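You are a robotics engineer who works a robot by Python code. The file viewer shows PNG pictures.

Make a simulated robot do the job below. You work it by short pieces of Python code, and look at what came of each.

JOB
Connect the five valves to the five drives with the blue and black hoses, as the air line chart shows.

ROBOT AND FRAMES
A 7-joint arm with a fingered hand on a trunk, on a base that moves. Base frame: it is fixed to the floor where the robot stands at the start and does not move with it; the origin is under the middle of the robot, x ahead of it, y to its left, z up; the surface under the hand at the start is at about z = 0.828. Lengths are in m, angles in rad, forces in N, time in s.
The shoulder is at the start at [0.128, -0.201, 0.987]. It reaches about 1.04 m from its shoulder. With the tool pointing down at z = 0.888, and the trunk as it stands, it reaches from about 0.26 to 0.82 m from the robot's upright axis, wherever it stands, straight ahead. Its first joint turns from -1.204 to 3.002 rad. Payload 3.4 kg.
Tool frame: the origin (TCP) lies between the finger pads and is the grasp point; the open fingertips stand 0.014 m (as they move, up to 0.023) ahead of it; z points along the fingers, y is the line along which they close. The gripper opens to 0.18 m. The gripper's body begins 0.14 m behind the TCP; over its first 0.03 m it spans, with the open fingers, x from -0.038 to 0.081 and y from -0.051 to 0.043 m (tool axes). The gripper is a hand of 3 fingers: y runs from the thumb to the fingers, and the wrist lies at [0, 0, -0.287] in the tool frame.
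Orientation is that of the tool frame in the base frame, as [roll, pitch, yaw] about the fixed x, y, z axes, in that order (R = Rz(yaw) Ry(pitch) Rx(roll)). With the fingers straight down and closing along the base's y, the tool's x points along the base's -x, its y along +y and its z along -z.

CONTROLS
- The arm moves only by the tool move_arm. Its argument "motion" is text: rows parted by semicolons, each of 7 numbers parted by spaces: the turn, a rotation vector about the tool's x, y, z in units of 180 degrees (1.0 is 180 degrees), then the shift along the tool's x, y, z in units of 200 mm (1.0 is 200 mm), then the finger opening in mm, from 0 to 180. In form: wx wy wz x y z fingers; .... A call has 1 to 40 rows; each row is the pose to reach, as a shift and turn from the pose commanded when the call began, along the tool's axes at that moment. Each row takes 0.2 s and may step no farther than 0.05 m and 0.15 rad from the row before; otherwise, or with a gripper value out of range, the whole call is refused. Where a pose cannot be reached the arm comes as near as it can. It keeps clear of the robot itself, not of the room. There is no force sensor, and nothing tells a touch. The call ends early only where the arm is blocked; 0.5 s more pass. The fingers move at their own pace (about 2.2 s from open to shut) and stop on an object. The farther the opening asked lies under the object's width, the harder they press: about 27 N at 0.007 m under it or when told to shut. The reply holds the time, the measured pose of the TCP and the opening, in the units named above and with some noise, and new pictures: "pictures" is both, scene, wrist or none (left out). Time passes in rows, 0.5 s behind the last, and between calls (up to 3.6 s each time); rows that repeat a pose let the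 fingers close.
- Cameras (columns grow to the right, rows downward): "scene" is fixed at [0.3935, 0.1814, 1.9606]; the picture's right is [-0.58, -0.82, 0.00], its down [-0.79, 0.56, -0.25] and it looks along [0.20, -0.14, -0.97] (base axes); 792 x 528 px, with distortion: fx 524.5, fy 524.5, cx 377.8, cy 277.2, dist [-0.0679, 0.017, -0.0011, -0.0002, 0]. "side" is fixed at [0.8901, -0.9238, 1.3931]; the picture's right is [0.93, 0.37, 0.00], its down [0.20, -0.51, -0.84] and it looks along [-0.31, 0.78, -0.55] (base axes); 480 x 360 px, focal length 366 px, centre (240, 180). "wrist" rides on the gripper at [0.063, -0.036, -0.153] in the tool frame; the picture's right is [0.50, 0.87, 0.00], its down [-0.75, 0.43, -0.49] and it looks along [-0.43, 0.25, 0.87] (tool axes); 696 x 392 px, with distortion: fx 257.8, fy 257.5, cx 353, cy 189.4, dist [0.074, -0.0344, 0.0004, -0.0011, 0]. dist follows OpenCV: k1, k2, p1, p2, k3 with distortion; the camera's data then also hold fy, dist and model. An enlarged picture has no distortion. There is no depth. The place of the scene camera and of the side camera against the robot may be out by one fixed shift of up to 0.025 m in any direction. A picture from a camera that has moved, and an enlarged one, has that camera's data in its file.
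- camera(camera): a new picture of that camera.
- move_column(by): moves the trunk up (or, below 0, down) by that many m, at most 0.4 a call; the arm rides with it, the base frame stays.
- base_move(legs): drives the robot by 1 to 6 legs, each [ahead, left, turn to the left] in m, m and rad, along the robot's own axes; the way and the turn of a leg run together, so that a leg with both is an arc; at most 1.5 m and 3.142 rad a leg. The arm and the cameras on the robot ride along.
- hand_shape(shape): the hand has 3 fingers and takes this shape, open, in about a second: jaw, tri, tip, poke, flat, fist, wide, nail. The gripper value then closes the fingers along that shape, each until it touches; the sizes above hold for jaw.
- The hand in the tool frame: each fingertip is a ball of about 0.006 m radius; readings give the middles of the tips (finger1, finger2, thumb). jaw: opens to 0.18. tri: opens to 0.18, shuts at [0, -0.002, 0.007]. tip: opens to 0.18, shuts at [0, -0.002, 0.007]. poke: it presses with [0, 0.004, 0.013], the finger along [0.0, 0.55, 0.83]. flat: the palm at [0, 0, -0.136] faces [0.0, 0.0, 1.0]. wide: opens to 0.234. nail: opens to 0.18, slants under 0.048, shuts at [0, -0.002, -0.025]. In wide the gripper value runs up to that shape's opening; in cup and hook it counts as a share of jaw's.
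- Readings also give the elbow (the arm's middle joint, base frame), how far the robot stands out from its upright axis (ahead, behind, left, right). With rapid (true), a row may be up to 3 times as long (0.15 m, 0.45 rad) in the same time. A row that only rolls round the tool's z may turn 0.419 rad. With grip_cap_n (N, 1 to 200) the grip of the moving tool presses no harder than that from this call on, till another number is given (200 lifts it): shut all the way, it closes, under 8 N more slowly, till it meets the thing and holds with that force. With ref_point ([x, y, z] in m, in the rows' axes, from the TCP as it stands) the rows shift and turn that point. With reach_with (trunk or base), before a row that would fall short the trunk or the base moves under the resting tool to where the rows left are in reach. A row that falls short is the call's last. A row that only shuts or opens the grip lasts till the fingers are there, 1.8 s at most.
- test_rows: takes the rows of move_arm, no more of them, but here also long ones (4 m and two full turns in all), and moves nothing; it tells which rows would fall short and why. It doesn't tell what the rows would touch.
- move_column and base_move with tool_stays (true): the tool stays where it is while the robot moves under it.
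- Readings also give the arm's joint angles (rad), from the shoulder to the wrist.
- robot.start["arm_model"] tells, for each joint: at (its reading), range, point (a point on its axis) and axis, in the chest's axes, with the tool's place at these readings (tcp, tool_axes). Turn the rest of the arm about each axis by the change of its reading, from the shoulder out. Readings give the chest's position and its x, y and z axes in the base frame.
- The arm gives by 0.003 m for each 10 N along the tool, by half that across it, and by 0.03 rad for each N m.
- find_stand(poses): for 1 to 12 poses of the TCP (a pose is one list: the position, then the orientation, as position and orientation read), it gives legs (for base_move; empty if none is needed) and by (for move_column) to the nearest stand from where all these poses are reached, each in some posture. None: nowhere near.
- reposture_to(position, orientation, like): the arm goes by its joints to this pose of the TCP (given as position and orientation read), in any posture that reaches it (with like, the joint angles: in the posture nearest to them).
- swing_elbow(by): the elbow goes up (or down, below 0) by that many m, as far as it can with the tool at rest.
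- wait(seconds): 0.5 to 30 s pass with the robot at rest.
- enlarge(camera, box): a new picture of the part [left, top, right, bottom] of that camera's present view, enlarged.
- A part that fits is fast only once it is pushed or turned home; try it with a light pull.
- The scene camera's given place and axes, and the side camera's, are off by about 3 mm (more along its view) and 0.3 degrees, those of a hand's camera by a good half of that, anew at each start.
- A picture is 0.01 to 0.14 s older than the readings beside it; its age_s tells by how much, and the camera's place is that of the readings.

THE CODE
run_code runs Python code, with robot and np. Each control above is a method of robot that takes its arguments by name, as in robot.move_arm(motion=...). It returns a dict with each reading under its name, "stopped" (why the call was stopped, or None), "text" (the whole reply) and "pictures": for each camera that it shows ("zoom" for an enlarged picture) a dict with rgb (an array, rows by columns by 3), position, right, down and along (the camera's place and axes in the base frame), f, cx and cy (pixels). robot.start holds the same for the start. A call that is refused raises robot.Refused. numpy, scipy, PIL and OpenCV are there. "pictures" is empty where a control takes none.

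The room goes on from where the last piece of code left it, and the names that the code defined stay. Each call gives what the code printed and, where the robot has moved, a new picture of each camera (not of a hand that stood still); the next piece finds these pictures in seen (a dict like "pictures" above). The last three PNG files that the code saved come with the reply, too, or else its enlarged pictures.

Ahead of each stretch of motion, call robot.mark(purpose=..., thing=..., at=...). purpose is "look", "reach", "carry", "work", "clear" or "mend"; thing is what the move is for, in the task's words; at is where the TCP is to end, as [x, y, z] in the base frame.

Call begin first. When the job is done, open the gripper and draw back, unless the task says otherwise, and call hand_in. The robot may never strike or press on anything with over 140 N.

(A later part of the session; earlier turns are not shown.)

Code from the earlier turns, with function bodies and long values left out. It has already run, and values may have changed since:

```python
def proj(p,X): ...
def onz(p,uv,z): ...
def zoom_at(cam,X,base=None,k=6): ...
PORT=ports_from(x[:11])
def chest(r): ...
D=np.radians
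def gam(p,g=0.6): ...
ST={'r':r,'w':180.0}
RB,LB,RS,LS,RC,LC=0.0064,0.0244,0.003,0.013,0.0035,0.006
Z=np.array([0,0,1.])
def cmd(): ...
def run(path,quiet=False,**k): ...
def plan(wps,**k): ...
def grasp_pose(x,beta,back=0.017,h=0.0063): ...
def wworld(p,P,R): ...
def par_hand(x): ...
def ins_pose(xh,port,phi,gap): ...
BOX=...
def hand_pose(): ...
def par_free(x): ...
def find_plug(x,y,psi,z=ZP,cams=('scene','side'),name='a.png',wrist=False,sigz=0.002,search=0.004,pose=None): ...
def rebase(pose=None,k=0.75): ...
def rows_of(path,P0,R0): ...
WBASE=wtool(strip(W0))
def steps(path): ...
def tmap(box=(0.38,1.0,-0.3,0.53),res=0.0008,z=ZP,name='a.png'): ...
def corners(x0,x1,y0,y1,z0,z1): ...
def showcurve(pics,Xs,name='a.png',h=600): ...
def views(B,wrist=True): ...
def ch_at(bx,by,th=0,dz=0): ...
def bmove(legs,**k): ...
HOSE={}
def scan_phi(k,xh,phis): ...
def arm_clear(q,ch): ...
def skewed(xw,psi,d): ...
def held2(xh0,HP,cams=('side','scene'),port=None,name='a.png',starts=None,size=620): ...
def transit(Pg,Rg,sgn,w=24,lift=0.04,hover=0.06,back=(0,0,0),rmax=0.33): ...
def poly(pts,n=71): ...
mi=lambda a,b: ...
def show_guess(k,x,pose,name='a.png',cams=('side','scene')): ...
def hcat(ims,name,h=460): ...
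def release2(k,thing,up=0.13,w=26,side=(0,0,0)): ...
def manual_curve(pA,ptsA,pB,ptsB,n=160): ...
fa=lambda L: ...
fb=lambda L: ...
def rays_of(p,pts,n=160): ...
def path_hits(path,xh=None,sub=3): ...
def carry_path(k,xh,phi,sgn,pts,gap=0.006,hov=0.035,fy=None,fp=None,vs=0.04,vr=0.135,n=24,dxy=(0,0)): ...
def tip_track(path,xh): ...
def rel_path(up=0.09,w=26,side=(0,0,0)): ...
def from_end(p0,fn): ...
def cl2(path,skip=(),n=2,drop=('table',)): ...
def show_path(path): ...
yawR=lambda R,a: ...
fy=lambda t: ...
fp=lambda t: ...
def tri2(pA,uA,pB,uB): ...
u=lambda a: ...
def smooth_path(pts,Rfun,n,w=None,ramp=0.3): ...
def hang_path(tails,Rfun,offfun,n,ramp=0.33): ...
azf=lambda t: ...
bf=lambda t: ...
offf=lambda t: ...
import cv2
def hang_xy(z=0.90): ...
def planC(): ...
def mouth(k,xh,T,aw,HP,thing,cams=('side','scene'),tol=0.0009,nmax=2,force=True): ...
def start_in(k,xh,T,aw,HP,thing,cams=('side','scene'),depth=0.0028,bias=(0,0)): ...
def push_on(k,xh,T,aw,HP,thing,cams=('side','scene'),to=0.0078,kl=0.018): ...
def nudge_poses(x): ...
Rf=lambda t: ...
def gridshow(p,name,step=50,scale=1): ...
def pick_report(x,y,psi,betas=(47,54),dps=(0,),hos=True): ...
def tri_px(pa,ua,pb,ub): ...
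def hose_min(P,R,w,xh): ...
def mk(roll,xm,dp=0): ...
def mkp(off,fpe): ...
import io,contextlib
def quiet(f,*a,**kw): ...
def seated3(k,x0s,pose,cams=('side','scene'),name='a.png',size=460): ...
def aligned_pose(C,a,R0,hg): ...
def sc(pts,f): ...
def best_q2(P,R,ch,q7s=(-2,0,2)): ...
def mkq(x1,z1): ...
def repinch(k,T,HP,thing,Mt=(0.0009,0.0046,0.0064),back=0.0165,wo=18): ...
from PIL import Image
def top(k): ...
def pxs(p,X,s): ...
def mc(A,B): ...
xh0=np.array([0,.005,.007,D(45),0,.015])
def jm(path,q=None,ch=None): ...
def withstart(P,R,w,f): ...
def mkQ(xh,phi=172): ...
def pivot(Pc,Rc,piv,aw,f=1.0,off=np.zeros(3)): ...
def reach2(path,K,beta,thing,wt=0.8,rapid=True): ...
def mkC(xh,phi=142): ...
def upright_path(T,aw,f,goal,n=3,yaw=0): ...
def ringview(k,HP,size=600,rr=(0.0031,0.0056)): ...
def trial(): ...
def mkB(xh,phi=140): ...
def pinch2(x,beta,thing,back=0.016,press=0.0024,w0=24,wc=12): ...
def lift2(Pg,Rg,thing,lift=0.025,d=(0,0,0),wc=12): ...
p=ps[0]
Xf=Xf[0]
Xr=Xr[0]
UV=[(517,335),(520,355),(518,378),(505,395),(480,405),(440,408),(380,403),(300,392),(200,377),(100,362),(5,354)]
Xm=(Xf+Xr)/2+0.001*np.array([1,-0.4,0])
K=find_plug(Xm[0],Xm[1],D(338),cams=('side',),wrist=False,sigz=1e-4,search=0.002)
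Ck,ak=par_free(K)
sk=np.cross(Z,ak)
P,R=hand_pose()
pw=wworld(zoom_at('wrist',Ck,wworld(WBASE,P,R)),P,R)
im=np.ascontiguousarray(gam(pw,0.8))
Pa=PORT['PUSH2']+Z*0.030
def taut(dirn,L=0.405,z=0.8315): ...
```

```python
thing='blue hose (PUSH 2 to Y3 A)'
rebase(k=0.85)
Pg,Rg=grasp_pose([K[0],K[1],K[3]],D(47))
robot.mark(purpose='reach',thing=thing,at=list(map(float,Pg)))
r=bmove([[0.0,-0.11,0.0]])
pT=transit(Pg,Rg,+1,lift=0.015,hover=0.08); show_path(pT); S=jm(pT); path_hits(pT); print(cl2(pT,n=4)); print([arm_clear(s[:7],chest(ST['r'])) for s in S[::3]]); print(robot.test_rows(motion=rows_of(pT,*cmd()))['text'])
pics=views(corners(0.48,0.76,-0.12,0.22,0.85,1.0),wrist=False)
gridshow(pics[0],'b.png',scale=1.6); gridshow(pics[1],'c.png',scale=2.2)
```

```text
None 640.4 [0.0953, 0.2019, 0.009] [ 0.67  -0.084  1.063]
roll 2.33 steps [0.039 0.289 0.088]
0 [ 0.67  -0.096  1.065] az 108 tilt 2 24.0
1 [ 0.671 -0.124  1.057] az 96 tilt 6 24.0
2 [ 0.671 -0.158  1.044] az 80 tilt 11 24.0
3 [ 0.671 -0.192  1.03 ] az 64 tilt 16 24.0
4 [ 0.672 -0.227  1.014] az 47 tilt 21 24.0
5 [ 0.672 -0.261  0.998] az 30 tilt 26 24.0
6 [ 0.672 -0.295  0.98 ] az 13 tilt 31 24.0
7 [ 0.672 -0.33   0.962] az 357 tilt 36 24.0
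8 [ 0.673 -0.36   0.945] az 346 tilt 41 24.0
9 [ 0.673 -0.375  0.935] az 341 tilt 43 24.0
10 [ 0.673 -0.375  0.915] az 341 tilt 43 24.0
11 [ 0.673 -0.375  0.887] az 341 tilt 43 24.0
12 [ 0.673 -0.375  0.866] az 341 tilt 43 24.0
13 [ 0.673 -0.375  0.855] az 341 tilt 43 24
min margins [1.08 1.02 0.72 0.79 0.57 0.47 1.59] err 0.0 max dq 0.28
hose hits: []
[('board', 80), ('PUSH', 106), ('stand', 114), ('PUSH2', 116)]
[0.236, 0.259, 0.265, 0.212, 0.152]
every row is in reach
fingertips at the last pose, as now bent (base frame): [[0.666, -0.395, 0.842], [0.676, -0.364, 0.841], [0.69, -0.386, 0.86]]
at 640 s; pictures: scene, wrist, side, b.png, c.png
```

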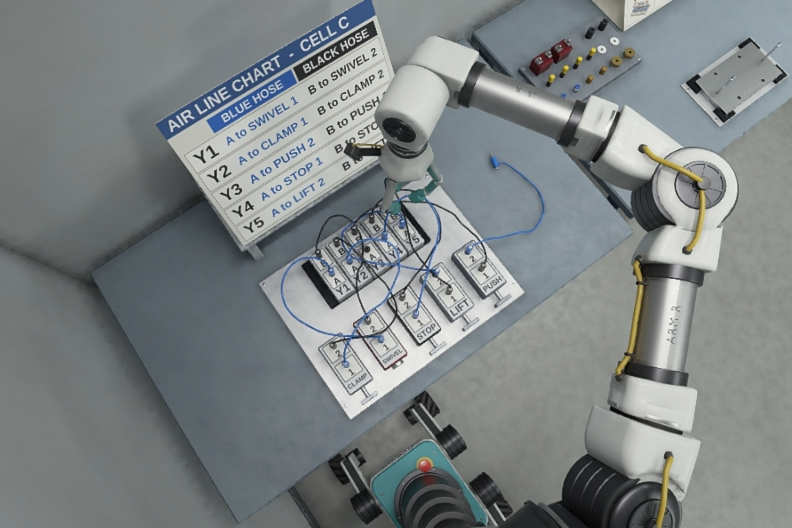

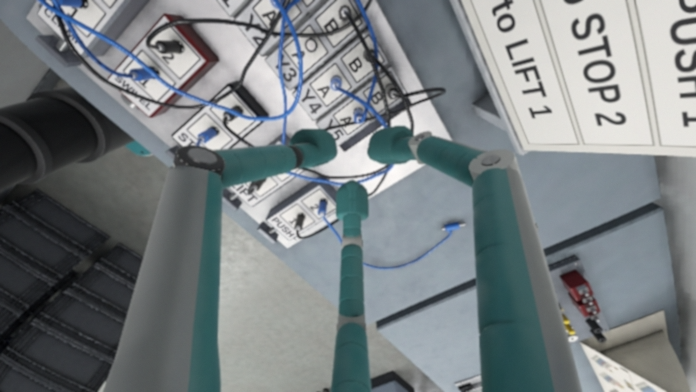

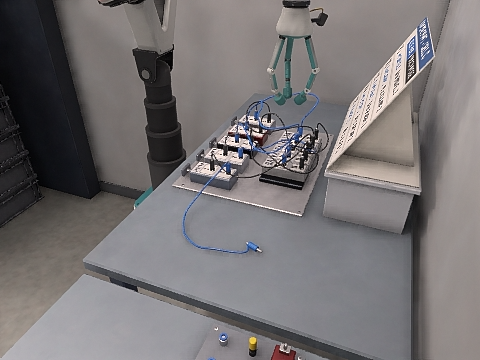

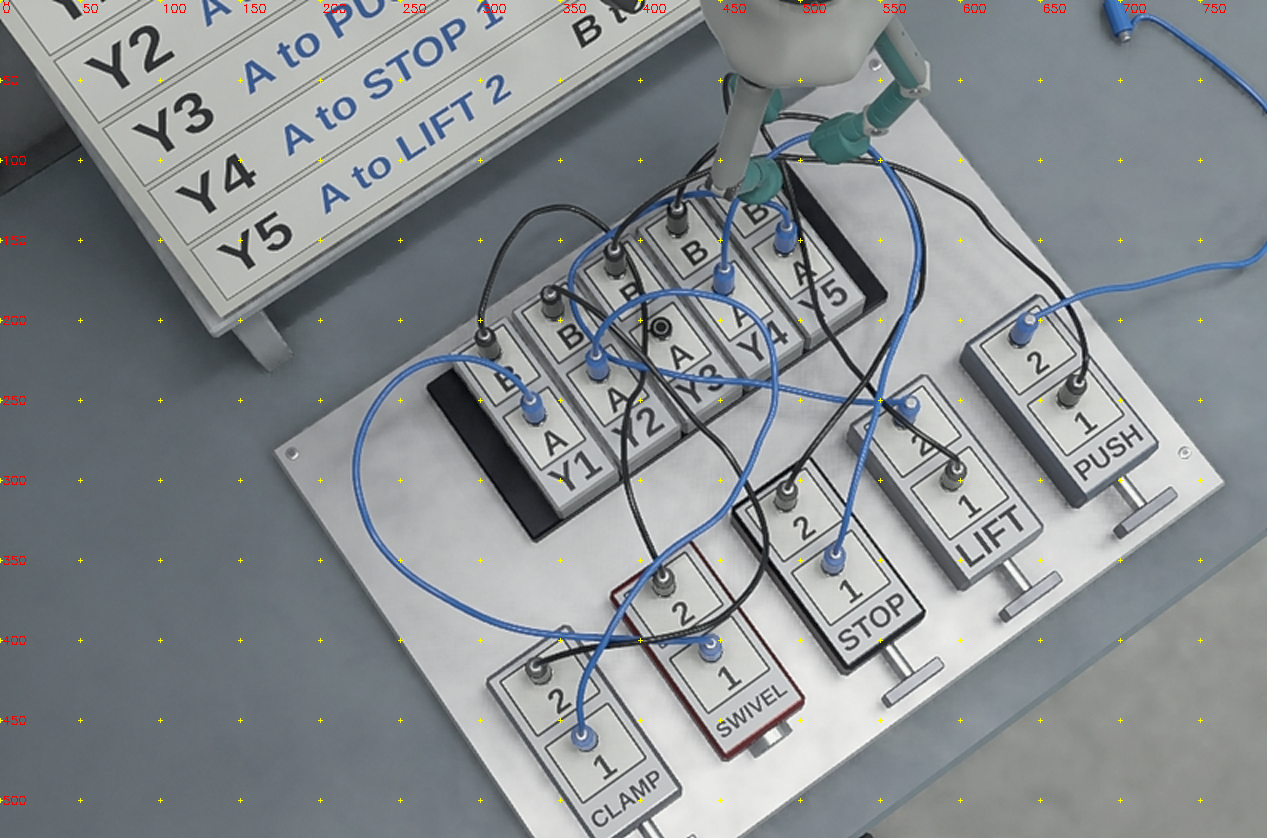

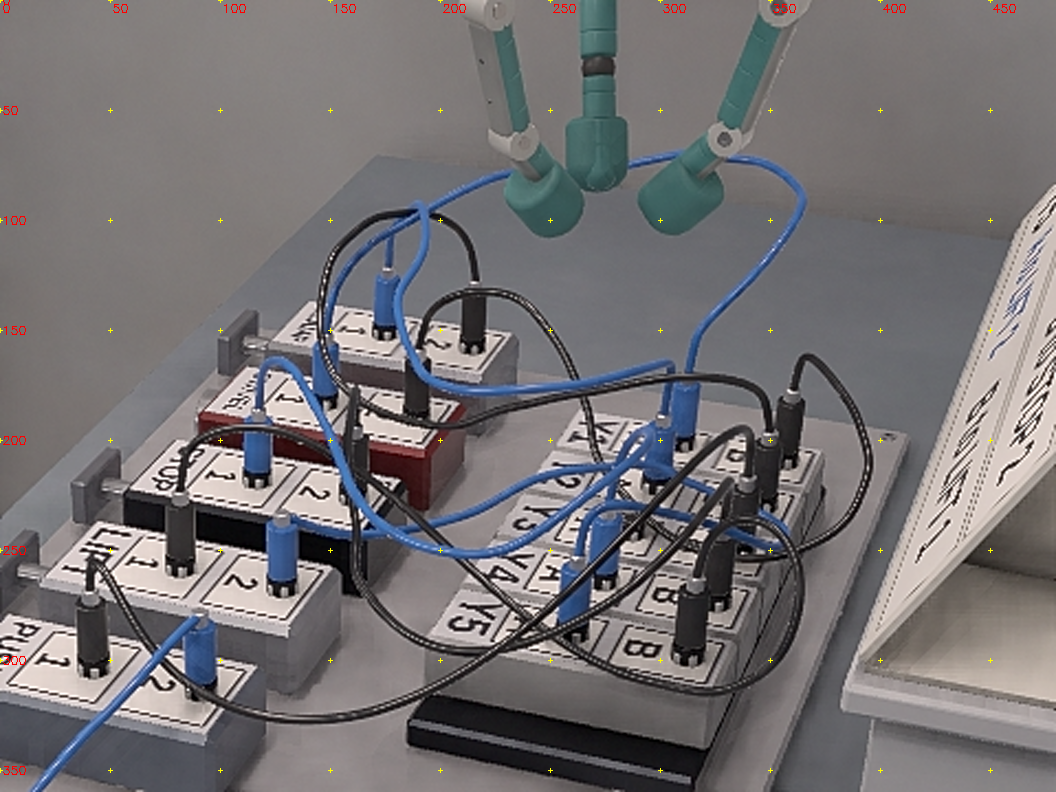

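```python
N={}
N['b5']=mc([(597,355),(600,332),(617,310),(648,296),(685,292),(720,298),(750,316),(770,348),(776,390),(768,435),(750,480),(720,516),(675,545),(638,585),(608,635),(588,685),(581,732)],
  [(663,418),(668,385),(671,364),(650,366),(610,378),(560,388),(505,392),(455,390),(420,378),(402,345),(398,305),(410,272),(424,245),(426,215),(420,204),(405,212),(392,235),(389,266)])
N['k5']=mc([(538,664),(560,656),(600,647),(650,640),(700,629),(740,607),(763,570),(765,525),(748,478),(715,437),(680,400),(650,365),(620,330),(590,305),(565,289),(553,291)],
  [(475,284),(472,255),(460,228),(435,214),(400,214),(365,224),(338,250),(324,290),(322,340),(338,385),(370,412),(415,424),(460,423),(520,408),(590,390),(660,379),(715,378),(752,390),(768,412),(770,433)])
N['k1']=mc([(664,576),(650,550),(634,515),(624,470),(627,425),(640,385),(646,340),(644,295),(628,250),(600,220),(565,207),(532,213),(505,245),(490,290),(485,335)],
  [(420,352),(427,322),(445,302),(478,291),(515,298),(550,325),(575,370),(590,420),(605,465),(632,505),(675,538),(730,553),(790,548),(840,528),(866,480),(866,430),(845,385),(818,358),(802,358),(794,390)])
N['b1']=mc([(911,404),(870,400),(820,395),(770,388),(720,381),(670,376),(630,367),(600,348),(578,315),(571,280),(585,250),(615,226),(660,202),(705,194),(750,198),(780,212),(786,228)],
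  [(282,518),(320,528),(370,533),(420,530),(470,515),(520,490),(570,472),(620,466),(670,470),(720,487),(765,510),(786,528),(778,543),(740,538),(690,520),(645,508),(608,508),(586,525),(578,556)])
for n,X in N.items(): print(n); print(X[::5].T)
HOSE.update(N)
showcurve(pics[:2],[HOSE[n] for n in ('b5','k5','k1','b1','q','p')],'c.png',h=640)
K=find_plug(K[0],K[1],K[3],cams=('scene','side'),search=0.002)
scan_phi('Y3A',xh0,[120,130,140,150,160,170,180,195,210,225,235])
```

```text
mean miss mm 0.5109575424024231 len 0.4156705224602013
mean miss mm 0.6984237243808218 len 0.4202796055157424
mean miss mm 0.3668889510942857 len 0.4136095695362945
mean miss mm 0.4883901154145606 len 0.40571546894870136
b5
[[ 0.674  0.677  0.673  0.656  0.631  0.603  0.579  0.562  0.551  0.547  0.544  0.535  0.522  0.508  0.499]
 [ 0.041  0.03   0.003 -0.021 -0.036 -0.032 -0.015  0.006  0.033  0.061  0.09   0.117  0.142  0.162  0.173]
 [ 0.909  0.936  0.947  0.948  0.946  0.94   0.935  0.944  0.938  0.946  0.951  0.955  0.947  0.93   0.904]]
k5
[[0.544 0.537 0.526 0.512 0.503 0.503 0.512 0.532 0.559 0.589 0.616 0.644 0.672 0.701 0.72 ]
 [0.172 0.162 0.139 0.113 0.086 0.068 0.043 0.024 0.013 0.013 0.018 0.023 0.027 0.035 0.042]
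 [0.903 0.93  0.944 0.948 0.939 0.916 0.912 0.902 0.898 0.902 0.912 0.923 0.931 0.931 0.911]]
k1
[[ 0.546  0.561  0.588  0.613  0.632  0.647  0.665  0.688  0.715  0.744  0.764  0.765  0.753  0.735  0.722]
 [ 0.085  0.084  0.077  0.062  0.044  0.03   0.015 -0.001 -0.013 -0.012  0.005  0.027  0.049  0.072  0.088]
 [ 0.903  0.927  0.936  0.933  0.92   0.899  0.881  0.874  0.876  0.883  0.893  0.913  0.927  0.931  0.912]]
b1
[[ 0.548  0.568  0.588  0.607  0.626  0.645  0.668  0.696  0.723  0.738  0.738  0.728  0.712  0.691  0.674]
 [-0.089 -0.071 -0.051 -0.03  -0.008  0.014  0.031  0.036  0.027  0.004 -0.024 -0.048 -0.068 -0.085 -0.094]
 [ 0.895  0.885  0.879  0.88   0.886  0.888  0.886  0.883  0.879  0.883  0.89   0.903  0.917  0.927  0.91 ]]
plug [ 0.688 -0.38   0.826] psi 340.4 pitch 0.0 [(93, 63), (93, 77)]
120 [('Y2A', 10), ('Y3B', 18)] slant {'b1': (-2, 'thd'), 'k1': (-3, 'thd'), 'k5': (-2, 'f1m')} hover {'k1': (1, 'thm')} upright {'k4': (2, 'f1m'), 'k5': (-5, 'thd')} q 0.4
130 [('Y2A', 17), ('Y2B', 21)] slant {'b1': (-2, 'thd'), 'k1': (-6, 'thd'), 'k5': (-6, 'f1m')} hover {'k1': (-8, 'thm'), 'k5': (3, 'f1m')} upright {'k5': (-6, 'thd')} q 0.4
140 [('Y2A', 14), ('Y4A', 20)] slant {'b1': (-2, 'thd'), 'k1': (-2, 'thp'), 'k5': (-8, 'f1m'), 'b5': (0, 'f1m')} hover {'k1': (0, 'thm'), 'k5': (0, 'f1d'), 'b5': (-1, 'f2m')} upright {'k5': (-3, 'thd'), 'q': (0, 'f2m')} q 0.46
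150 [('Y2A', 10), ('Y4A', 16)] slant {'b1': (-2, 'thd'), 'k1': (3, 'plug'), 'k5': (-5, 'f1m'), 'b5': (-5, 'f1m')} hover {'k5': (-4, 'thm'), 'b5': (-6, 'f2m')} upright {'k5': (1, 'thm'), 'q': (-6, 'f2m')} q 0.4
160 [('Y2A', 7), ('Y4A', 12)] slant {'b1': (-2, 'thd'), 'k1': (3, 'plug'), 'k5': (-4, 'f1m'), 'b5': (-7, 'f2m')} hover {'k5': (-6, 'thm'), 'b5': (-7, 'f1d')} upright {'k5': (2, 'f1m'), 'q': (-5, 'f2m')} q 0.3
170 [('Y2A', 5), ('Y4A', 9)] slant {'b1': (-1, 'thd'), 'k1': (3, 'plug'), 'k5': (-5, 'thm'), 'b5': (-6, 'thp')} hover {'k5': (-3, 'f1d'), 'b5': (-2, 'f1d')} upright {'k5': (-5, 'f1m'), 'q': (2, 'f2m')} q 0.21
180 [('Y2A', 6), ('Y4A', 6)] slant {'b1': (1, 'thd'), 'k1': (3, 'plug'), 'k5': (-3, 'f1m'), 'b5': (-4, 'thp')} hover {'k5': (-3, 'f1d'), 'b5': (-9, 'thp')} upright {'k5': (-5, 'f1m')} q 0.21
195 [('Y4A', 6), ('Y2A', 10)] slant {'k1': (3, 'plug'), 'k5': (-6, 'f1m'), 'q': (3, 'f2m')} hover {'k5': (-1, 'f1d'), 'b5': (3, 'thp')} upright {'k5': (2, 'f1m'), 'b5': (0, 'f1m')} q 0.37
210 [('Y4A', 10), ('Y2A', 16)] slant {'k1': (3, 'plug'), 'k5': (-6, 'f1m'), 'q': (0, 'f2m')} hover {'k5': (2, 'f1d')} upright {'k4': (0, 'f2m'), 'b5': (-6, 'f1d')} q 0.35
225 [('Y4A', 16), ('Y4B', 22)] slant {'k1': (3, 'plug'), 'k2': (-1, 'thp'), 'k5': (0, 'f1m'), 'q': (-2, 'f2m')} hover {} upright {'k4': (-2, 'f2m'), 'b5': (-6, 'thm')} q -2.71
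235 [('Y4A', 14), ('Y4B', 20)] slant {'k1': (3, 'plug'), 'q': (1, 'f2p')} hover {} upright {'k4': (0, 'f2m'), 'k5': (4, 'f1d'), 'b5': (0, 'thm')} q 0.84
at 640 s; pictures: c.png, a.png
```

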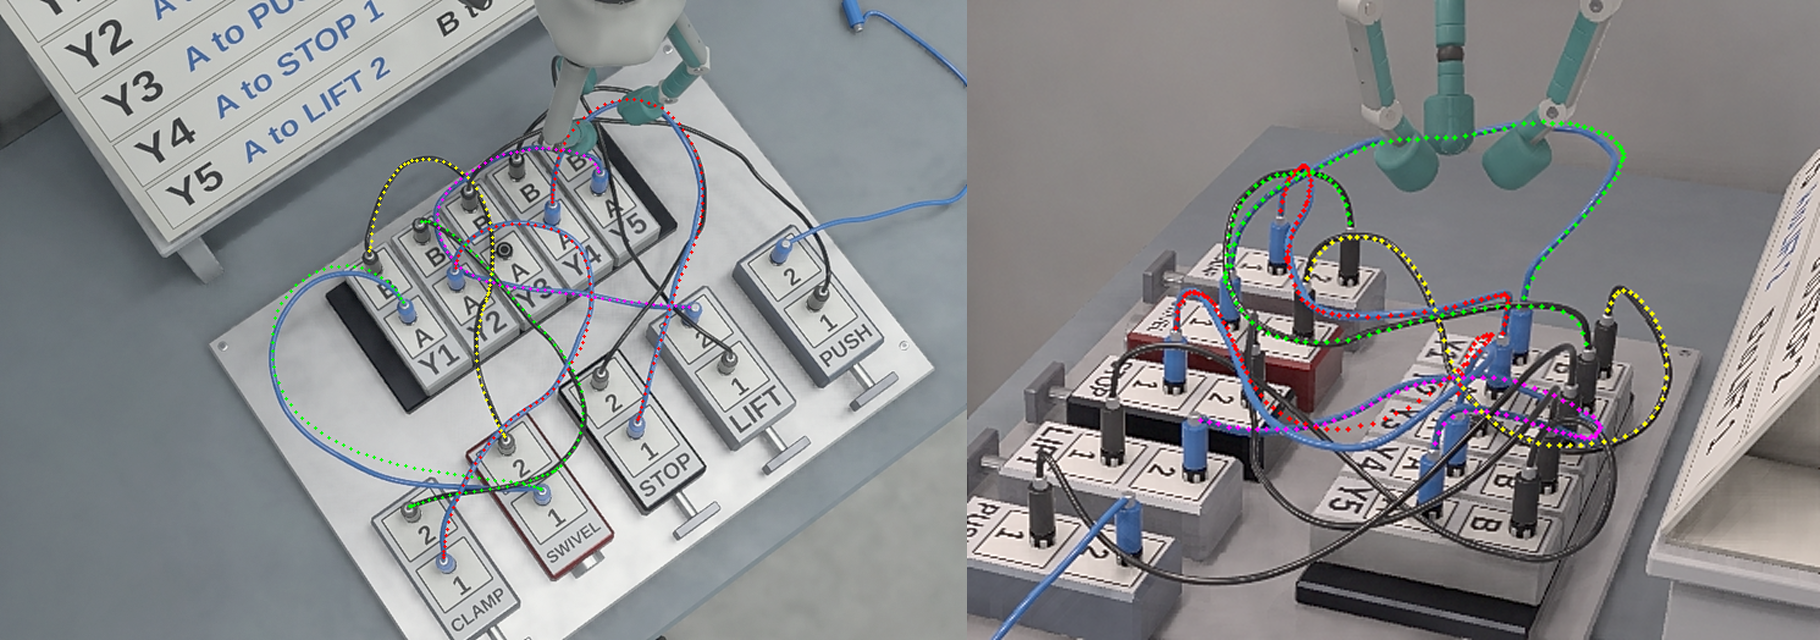

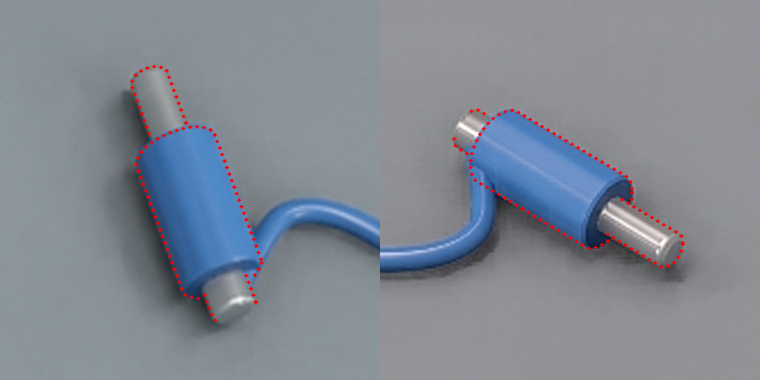

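```python
Pg,Rg=grasp_pose([K[0],K[1],K[3]],D(47))
pT=transit(Pg,Rg,+1,lift=0.015,hover=0.08)
ST['bad']=False
xg=reach2(pT,K,D(47),thing); print(xg)
```

```text
roll 2.33 steps [0.039 0.289 0.088]
t 644.0 pos [0.6741, -0.381, 0.8526] ori [-2.394, 0.003, -1.908] w 0.0246 stopped None
 tips [[0.0155, 0.0086, 0.0076], [-0.0157, 0.0103, 0.007], [-0.0001, -0.0177, 0.0064]] 
 q [1.518, 1.45, -1.974, 1.592, -2.302, 0.522, 1.014] elbow [0.1975, -0.3741, 1.2692] chest [0.1006, 0.1965, 1.2867]
 err mm [ 1.3 -6.9 -2.7] cam [ 1.9 -5.7 -2.2] rad [0.004 0.002 0.005]
plug [ 0.689 -0.379  0.827] psi 340.1 pitch 0.0 [(82, 65)]
wrist - fixed [0.244 0.43 ] -0.34022047475904005
[ 0.689 -0.379  5.938]
at 644 s; pictures: scene, wrist, side, c.png
```

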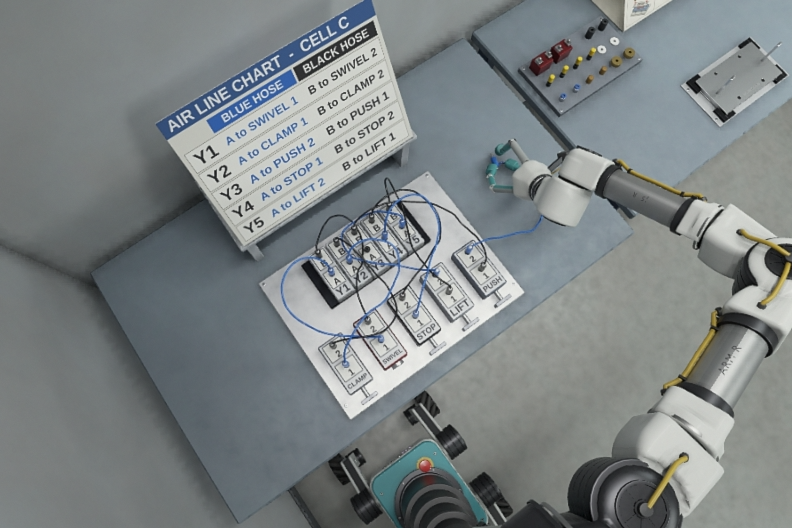

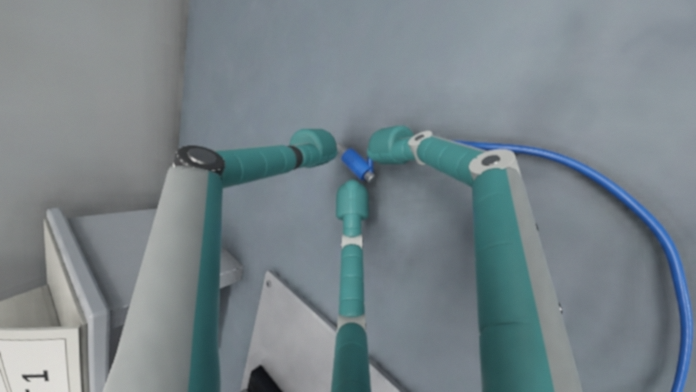

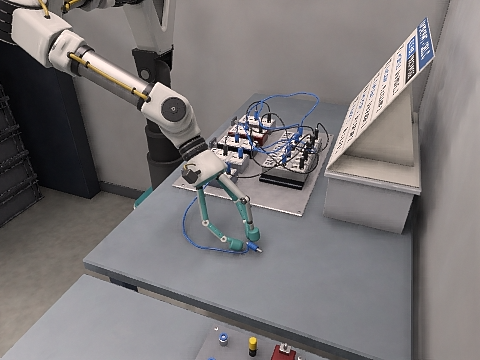

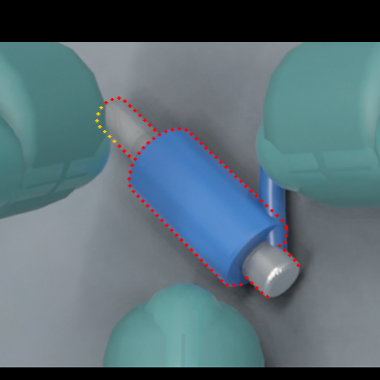

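```python
Pg,Rg=grasp_pose(xg,D(47),0.0155); robot.mark(purpose='reach',thing=thing,at=list(map(float,Pg)))
run(plan([(Pg+Z*0.011-Rg[:,2]*0.001,Rg,21,0.35),(Pg+Z*0.0055,Rg,21,0.2)],blend=0.3))
P,R=hand_pose(); print('near-table error mm',np.round(1000*(P-cmd()[0]),1)); rebase((P,R),k=0.9)
r=run([(Pg+Z*0.002,Rg,21),(Pg,Rg,8),(Pg,Rg,8)],grip_cap_n=5); tp=np.array(r['fingertips']); print(r['width'],tp*1000)
HP=hand_pose(); xh,T,aw,_=held2(np.array([0.001,.0068,.007,D(47),0,.0155]),HP,cams=('scene','side'),starts=14,size=500)
```

```text
t 645.2 pos [0.6841, -0.3782, 0.8417] ori [-2.385, 0.001, -1.917] w 0.0211 stopped None
 tips [[0.0137, 0.0087, 0.0064], [-0.0149, 0.0082, 0.0078], [-0.0007, -0.0171, 0.0064]] 
 q [1.487, 1.403, -1.965, 1.559, -2.349, 0.515, 1.084] elbow [0.2161, -0.3687, 1.2661] chest [0.1006, 0.1965, 1.2867]
 err mm [-1.8  0.1  0.1] cam [-1.6  0.4 -0.1] rad [-0.001 -0.006 -0.001]
near-table error mm [-1.3  0.2  0.2]
t 646.4 pos [0.6862, -0.3783, 0.8363] ori [-2.399, -0.004, -1.916] w 0.0091 stopped None
 tips [[0.0108, 0.0036, 0.0067], [-0.0099, 0.0036, 0.0068], [0.0003, -0.0064, 0.0063]] 
 q [1.482, 1.389, -1.969, 1.541, -2.332, 0.515, 1.072] elbow [0.2203, -0.3682, 1.2638] chest [0.1002, 0.1969, 1.2867]
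 err mm [0.3 0.  0.2] cam [1.5 0.8 1.5] rad [-0.001  0.009 -0.   ]
0.0091 [[10.8  3.6  6.7]
 [-9.9  3.6  6.8]
 [ 0.3 -6.4  6.3]]
36 [1.1 5.9 6.8] beta 48.5 side 3.2 back 16.0 [ 0.2  0.1 -0.1] [(29, 12), (24, 10), (49, 29)] [ 0.713 -0.391  0.828] [ 0.92  -0.391  0.019]
34 [0.8 6.6 6.9] beta 43.4 side 1.0 back 15.0 [-0.4  0.1 -0.2] [(31, 12), (29, 12), (55, 29)] [ 0.712 -0.388  0.825] [ 0.932 -0.355 -0.071]
34 [0.3 6.6 7.1] beta 45.6 side -0.1 back 16.4 [0.1 0.3 0. ] [(28, 16), (26, 10), (49, 24)] [ 0.714 -0.388  0.826] [ 0.941 -0.337 -0.033]
at 646 s; pictures: scene, wrist, side, a.png
```

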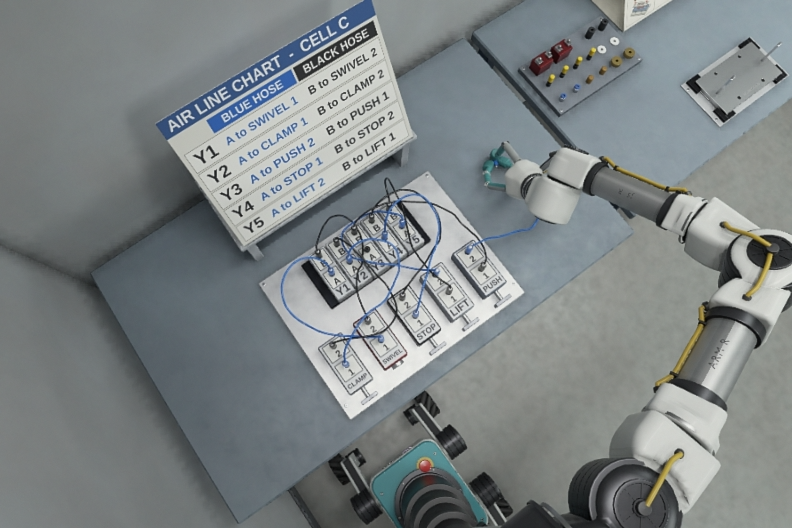

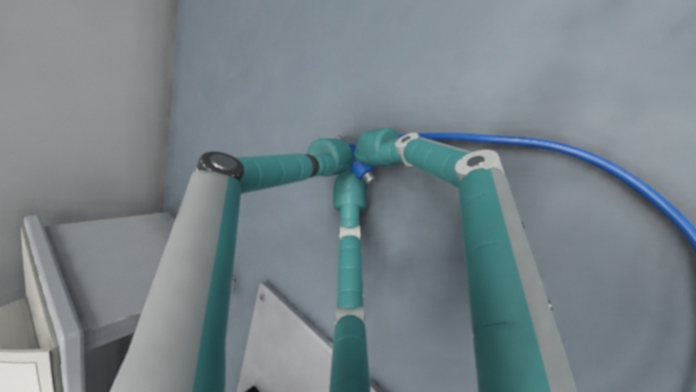

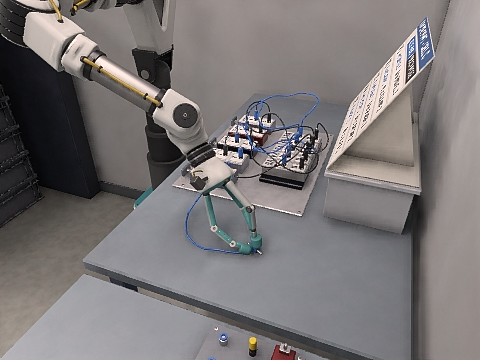

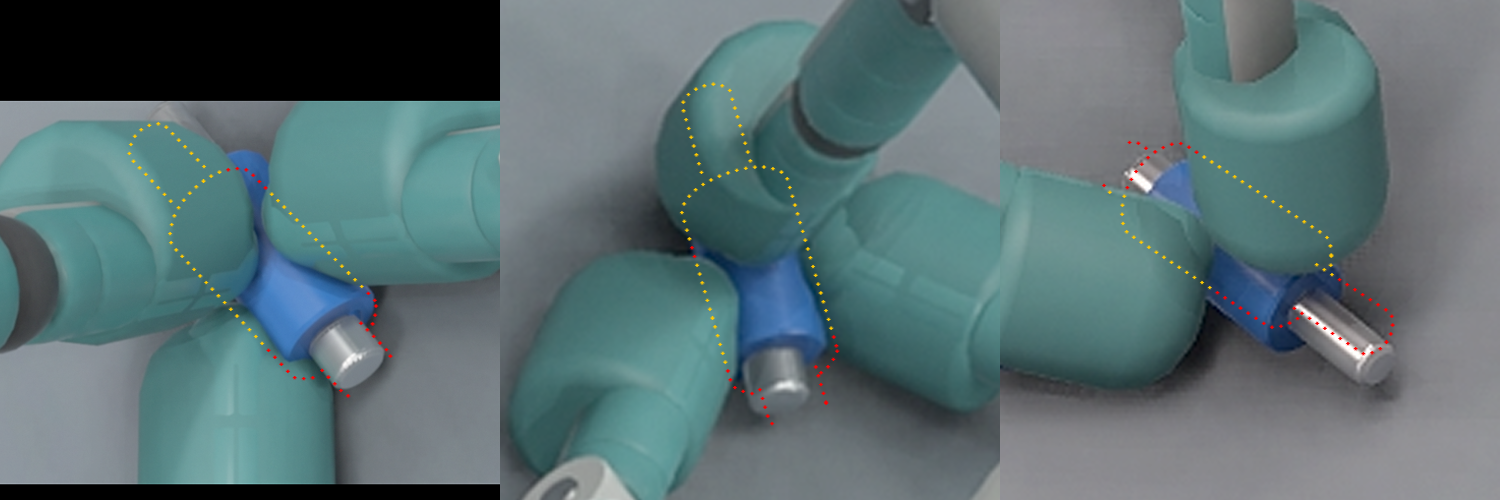

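```python
def heldm(starts,HP,cams=('side','scene'),port=None,n=6,size=500,name='a.png'):
    best=None
    for x0 in starts:
        buf=io.StringIO()
        with contextlib.redirect_stdout(buf): o=held2(np.array(x0),HP,cams=cams,starts=n,size=460,name=None,port=port)
        l=buf.getvalue().splitlines()[0]; s_=int(l.split()[0]); print('  ',l)
        if best is None or s_>best[0]: best=(s_,o)
    return held2(best[1][0],HP,cams=cams,starts=10,size=size,name=name,port=port)
xh,T,aw,_=heldm([(0.001,0.0068,0.0072,D(b),D(1),bk) for b in (33,39) for bk in (0.0165,0.0185)],HP)
```

```text
50 [1.3 6.5 7.3] beta 34.3 side -0.8 back 17.1 [-0.   0.3 -0.1] [(27, 17), (56, 35), (24, 11)] [ 0.714 -0.389  0.82 ] [ 0.921 -0.317 -0.227]
   60 [1.2 7.  7.1] beta 34.4 side -0.8 back 17.9 [ 0.2 -0.4  0.3] [(27, 21), (57, 39), (23, 11)] [ 0.714 -0.389  0.82 ] [ 0.921 -0.318 -0.225]
   58 [1.5 6.2 7.1] beta 40.3 side 2.5 back 16.9 [ 0.6  0.1 -0.1] [(29, 19), (53, 39), (23, 11)] [ 0.713 -0.391  0.823] [ 0.918 -0.376 -0.125]
   65 [1.1 7.4 7.3] beta 40.7 side 3.4 back 18.1 [ 0.1 -0.4  0.3] [(30, 23), (54, 45), (19, 6)] [ 0.714 -0.391  0.823] [ 0.913 -0.392 -0.117]
70 [1.1 7.7 7.4] beta 43.7 side 6.0 back 18.6 [-0.5  0.   0.1] [(36, 20), (54, 46), (22, 14)] [ 0.714 -0.392  0.824] [ 0.898 -0.435 -0.065]
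67 [0.9 7.6 7.4] beta 41.6 side 3.8 back 18.4 [ 0.  -0.   0.1] [(32, 20), (54, 47), (21, 9)] [ 0.714 -0.391  0.823] [ 0.912 -0.398 -0.101]
65 [0.8 7.7 7.4] beta 39.1 side 2.2 back 18.4 [-0.1  0.1  0.1] [(26, 19), (55, 45), (23, 10)] [ 0.714 -0.39   0.821] [ 0.917 -0.372 -0.144]
at 646 s; pictures: a.png
```

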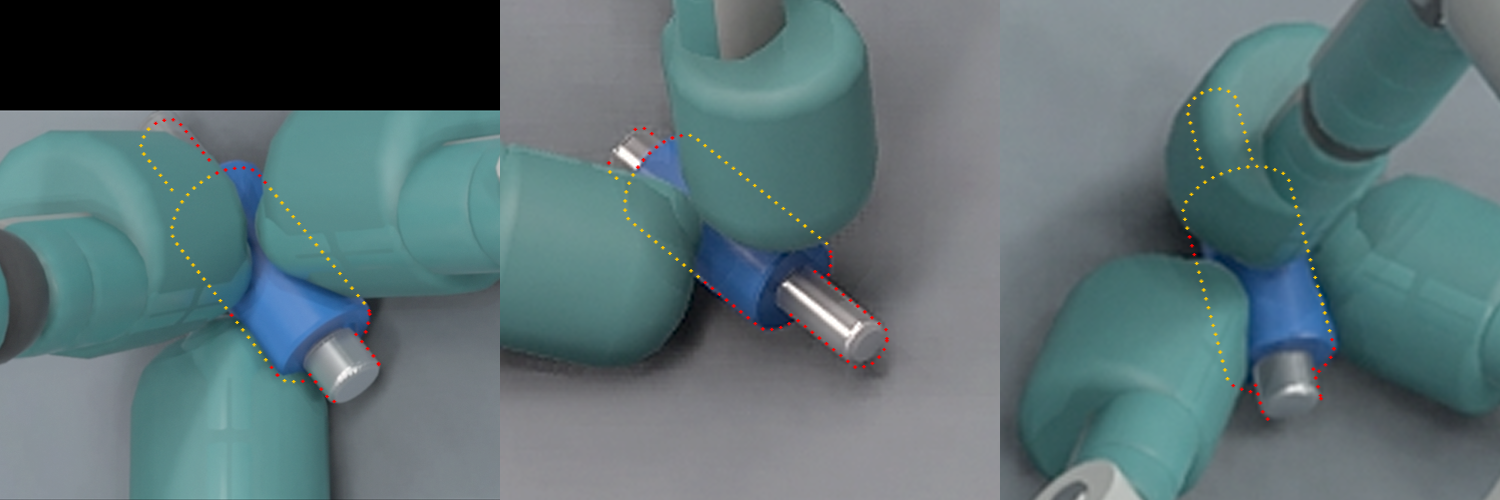

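```python
Pc,Rc=cmd(); w=ST['w']; C,a=par_hand(xh); col=Rc@(C-a*0.030); Pa=PORT['PUSH2']+Z*0.030
def tcp_at(dist,dirn=319,z=Pc[2]+0.007):
    h=Pa[2]-(z+col[2]); r_=np.sqrt(dist**2-h*h); return np.r_[Pa[:2]+r_*np.array([np.cos(D(dirn)),np.sin(D(dirn))])-col[:2],z]
Pe=tcp_at(0.392); print(Pe)
d=Pe-Pc; path=[(Pc+Z*0.003,Rc,w),(Pc+Z*0.007+d*np.array([.05,.05,0]),Rc,w)]+[(np.r_[(Pc+d*t)[:2],Pe[2]],Rc,w) for t in (0.16,0.32,0.5,0.67,0.81,0.92,1.0)]
print(steps(path).max(0),cl2(path,n=3)); t=robot.test_rows(motion=rows_of(path,*cmd()))['text']; print(t)
if t.startswith('every'):
    robot.mark(purpose='mend',thing=thing,at=list(map(float,Pe)))
    r=run(path); print(r['width'])
    X=Pe+np.array([-0.03,0.01,-0.01]); B=corners(Pe[0]-0.12,Pe[0]+0.04,Pe[1]-0.04,Pe[1]+0.1,0.82,0.86)
    ps=views(B,wrist=False); gridshow(ps[0],'b.png',scale=1.2); gridshow(ps[1],'c.png',scale=2)
```

```text
[ 0.848 -0.437  0.843]
[0.031 0.    0.   ] [('board', 79), ('table2', 84), ('PUSH', 111)]
every row is in reach
fingertips at the last pose, as now bent (base frame): [[0.847, -0.449, 0.835], [0.854, -0.429, 0.834], [0.857, -0.44, 0.842]]
t 649.6 pos [0.8494, -0.4379, 0.842] ori [-2.399, -0.004, -1.915] w 0.0088 stopped None
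 tips [[0.0104, 0.0043, 0.0075], [-0.0097, 0.0052, 0.0074], [-0.0002, -0.0105, 0.0065]] 
 q [1.29, 0.988, -1.834, 0.71, -1.346, 0.37, 0.084] elbow [0.3459, -0.2978, 1.2077] chest [0.1008, 0.1962, 1.2885]
 err mm [ 1.3 -1.2 -1.1] cam [ 2.7 -0.4 -0.2] rad [-0.001  0.009  0.001]
0.0088
at 650 s; pictures: scene, wrist, side, b.png, c.png
```

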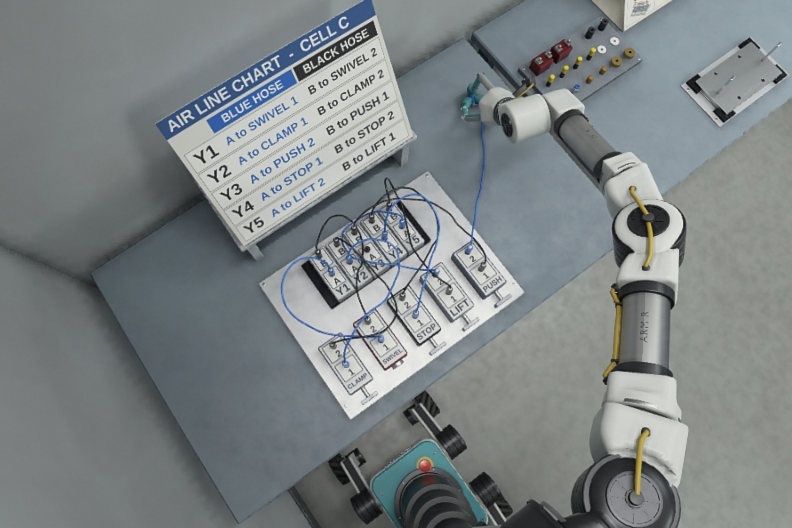

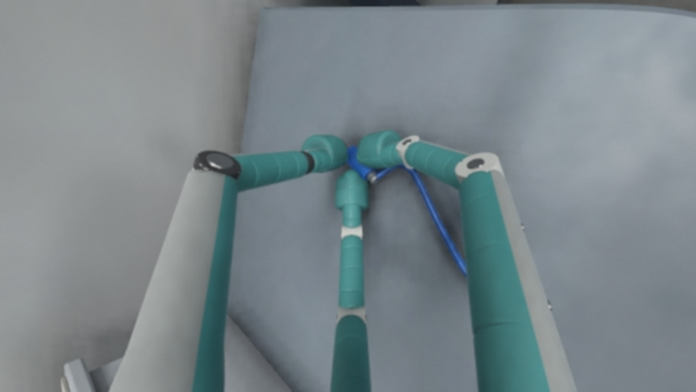

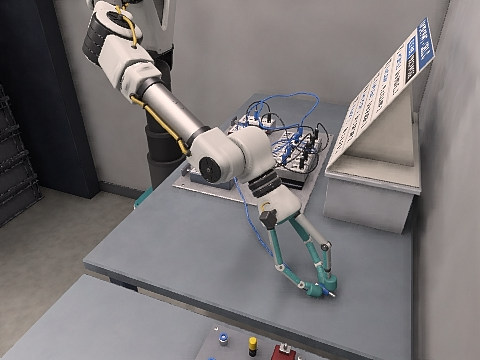

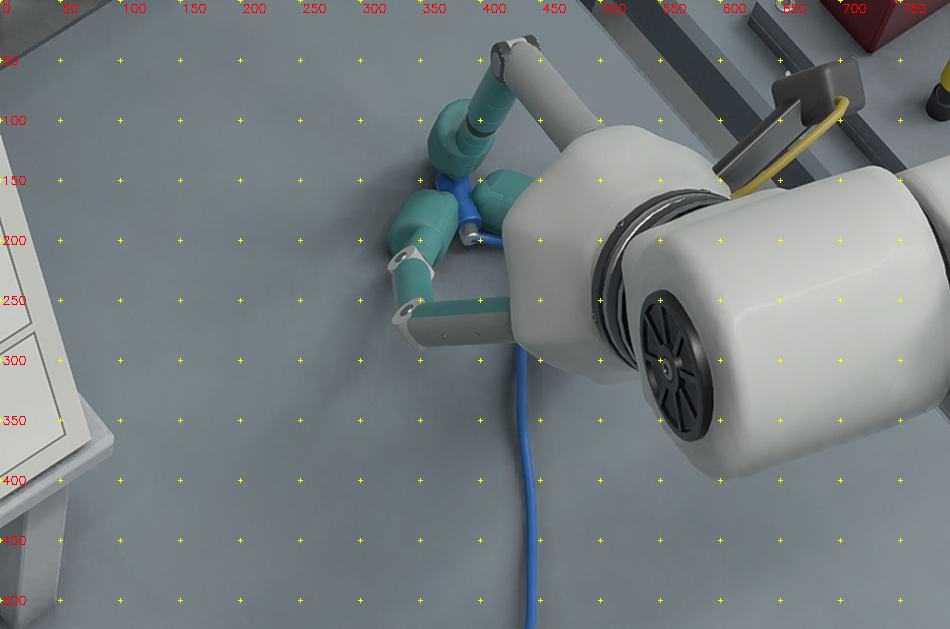

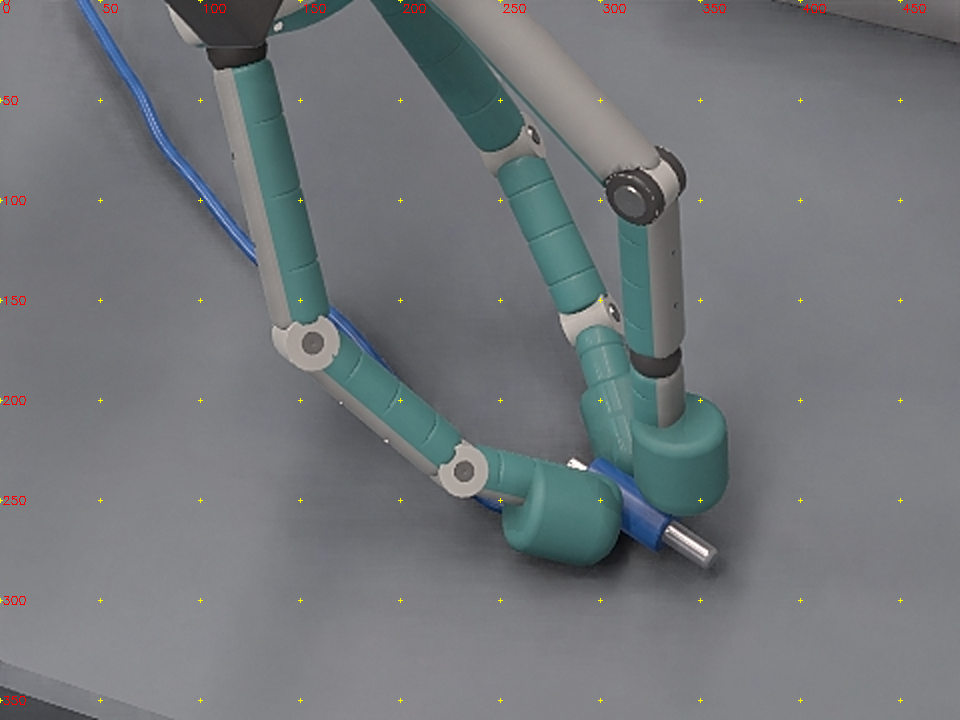

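```python
Pc,Rc=cmd(); Pe=tcp_at(0.409,z=Pc[2]); d=Pe-Pc
robot.mark(purpose='mend',thing=thing,at=list(map(float,Pe)))
r=run([(Pc+d*t,Rc,w) for t in (0.4,0.75,1)]); print(r['width'])
HP=hand_pose(); xh,T,aw,_=heldm([(0.001,0.0075,0.0078,D(b),D(s),0.0185) for b in (40,46) for s in (2,8)],HP)
B=corners(0.52,Pe[0]+0.04,Pe[1]-0.04,-0.17,0.82,0.90)
ps=views(B,wrist=False); gridshow(ps[0],'b.png',scale=1.2); gridshow(ps[1],'c.png',scale=2)
```

```text
t 650.8 pos [0.8626, -0.4489, 0.8424] ori [-2.399, -0.004, -1.915] w 0.0061 stopped None
 tips [[0.0091, 0.0049, 0.0079], [-0.0095, 0.0049, 0.008], [-0.0002, -0.0105, 0.0065]] 
 q [1.23, 0.93, -1.744, 0.574, -1.223, 0.398, -0.098] elbow [0.3576, -0.2847, 1.1935] chest [0.1007, 0.1963, 1.2885]
 err mm [ 1.4 -0.9 -0.7] cam [ 3.  -0.7 -0.1] rad [-0.001  0.009  0.001]
0.0061
   37 [1.  7.6 7.8] beta 39.3 side 0.3 back 18.6 [0.1 0.3 0. ] [(37, 13), (59, 28), (24, 15)] [ 0.891 -0.461  0.827] [ 0.93  -0.34  -0.142]
   39 [0.3 8.4 7.9] beta 40.2 side 10.0 back 17.3 [-0.3 -1.   0.2] [(40, 10), (58, 38), (28, 11)] [ 0.888 -0.464  0.827] [ 0.861 -0.493 -0.123]
   39 [1.3 6.5 7.8] beta 47.7 side 1.3 back 19.7 [-0.4 -0.1 -0.3] [(28, 10), (57, 33), (24, 12)] [ 0.893 -0.462  0.833] [ 0.934 -0.358  0.004]
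   31 [0.5 7.1 8.1] beta 49.3 side 7.9 back 19.9 [-0.2  1.5 -0.2] [(39, 13), (55, 26), (25, 12)] [ 0.891 -0.464  0.832] [ 0.885 -0.464  0.033]
34 [0.3 8.4 7.9] beta 42.4 side 9.8 back 17.3 [-0.2  0.1 -0.2] [(40, 11), (59, 32), (29, 13)] [ 0.888 -0.464  0.828] [ 0.866 -0.493 -0.086]
32 [0.3 8.7 8. ] beta 41.1 side 10.3 back 17.6 [-0.1  0.  -0. ] [(41, 13), (59, 29), (29, 12)] [ 0.888 -0.464  0.827] [ 0.86  -0.498 -0.108]
31 [0.1 8.8 8.2] beta 42.5 side 9.9 back 17.7 [0.3 0.2 0.2] [(40, 12), (58, 28), (28, 13)] [ 0.888 -0.464  0.828] [ 0.865 -0.494 -0.084]
at 651 s; pictures: scene, wrist, side, a.png, b.png, c.png
```

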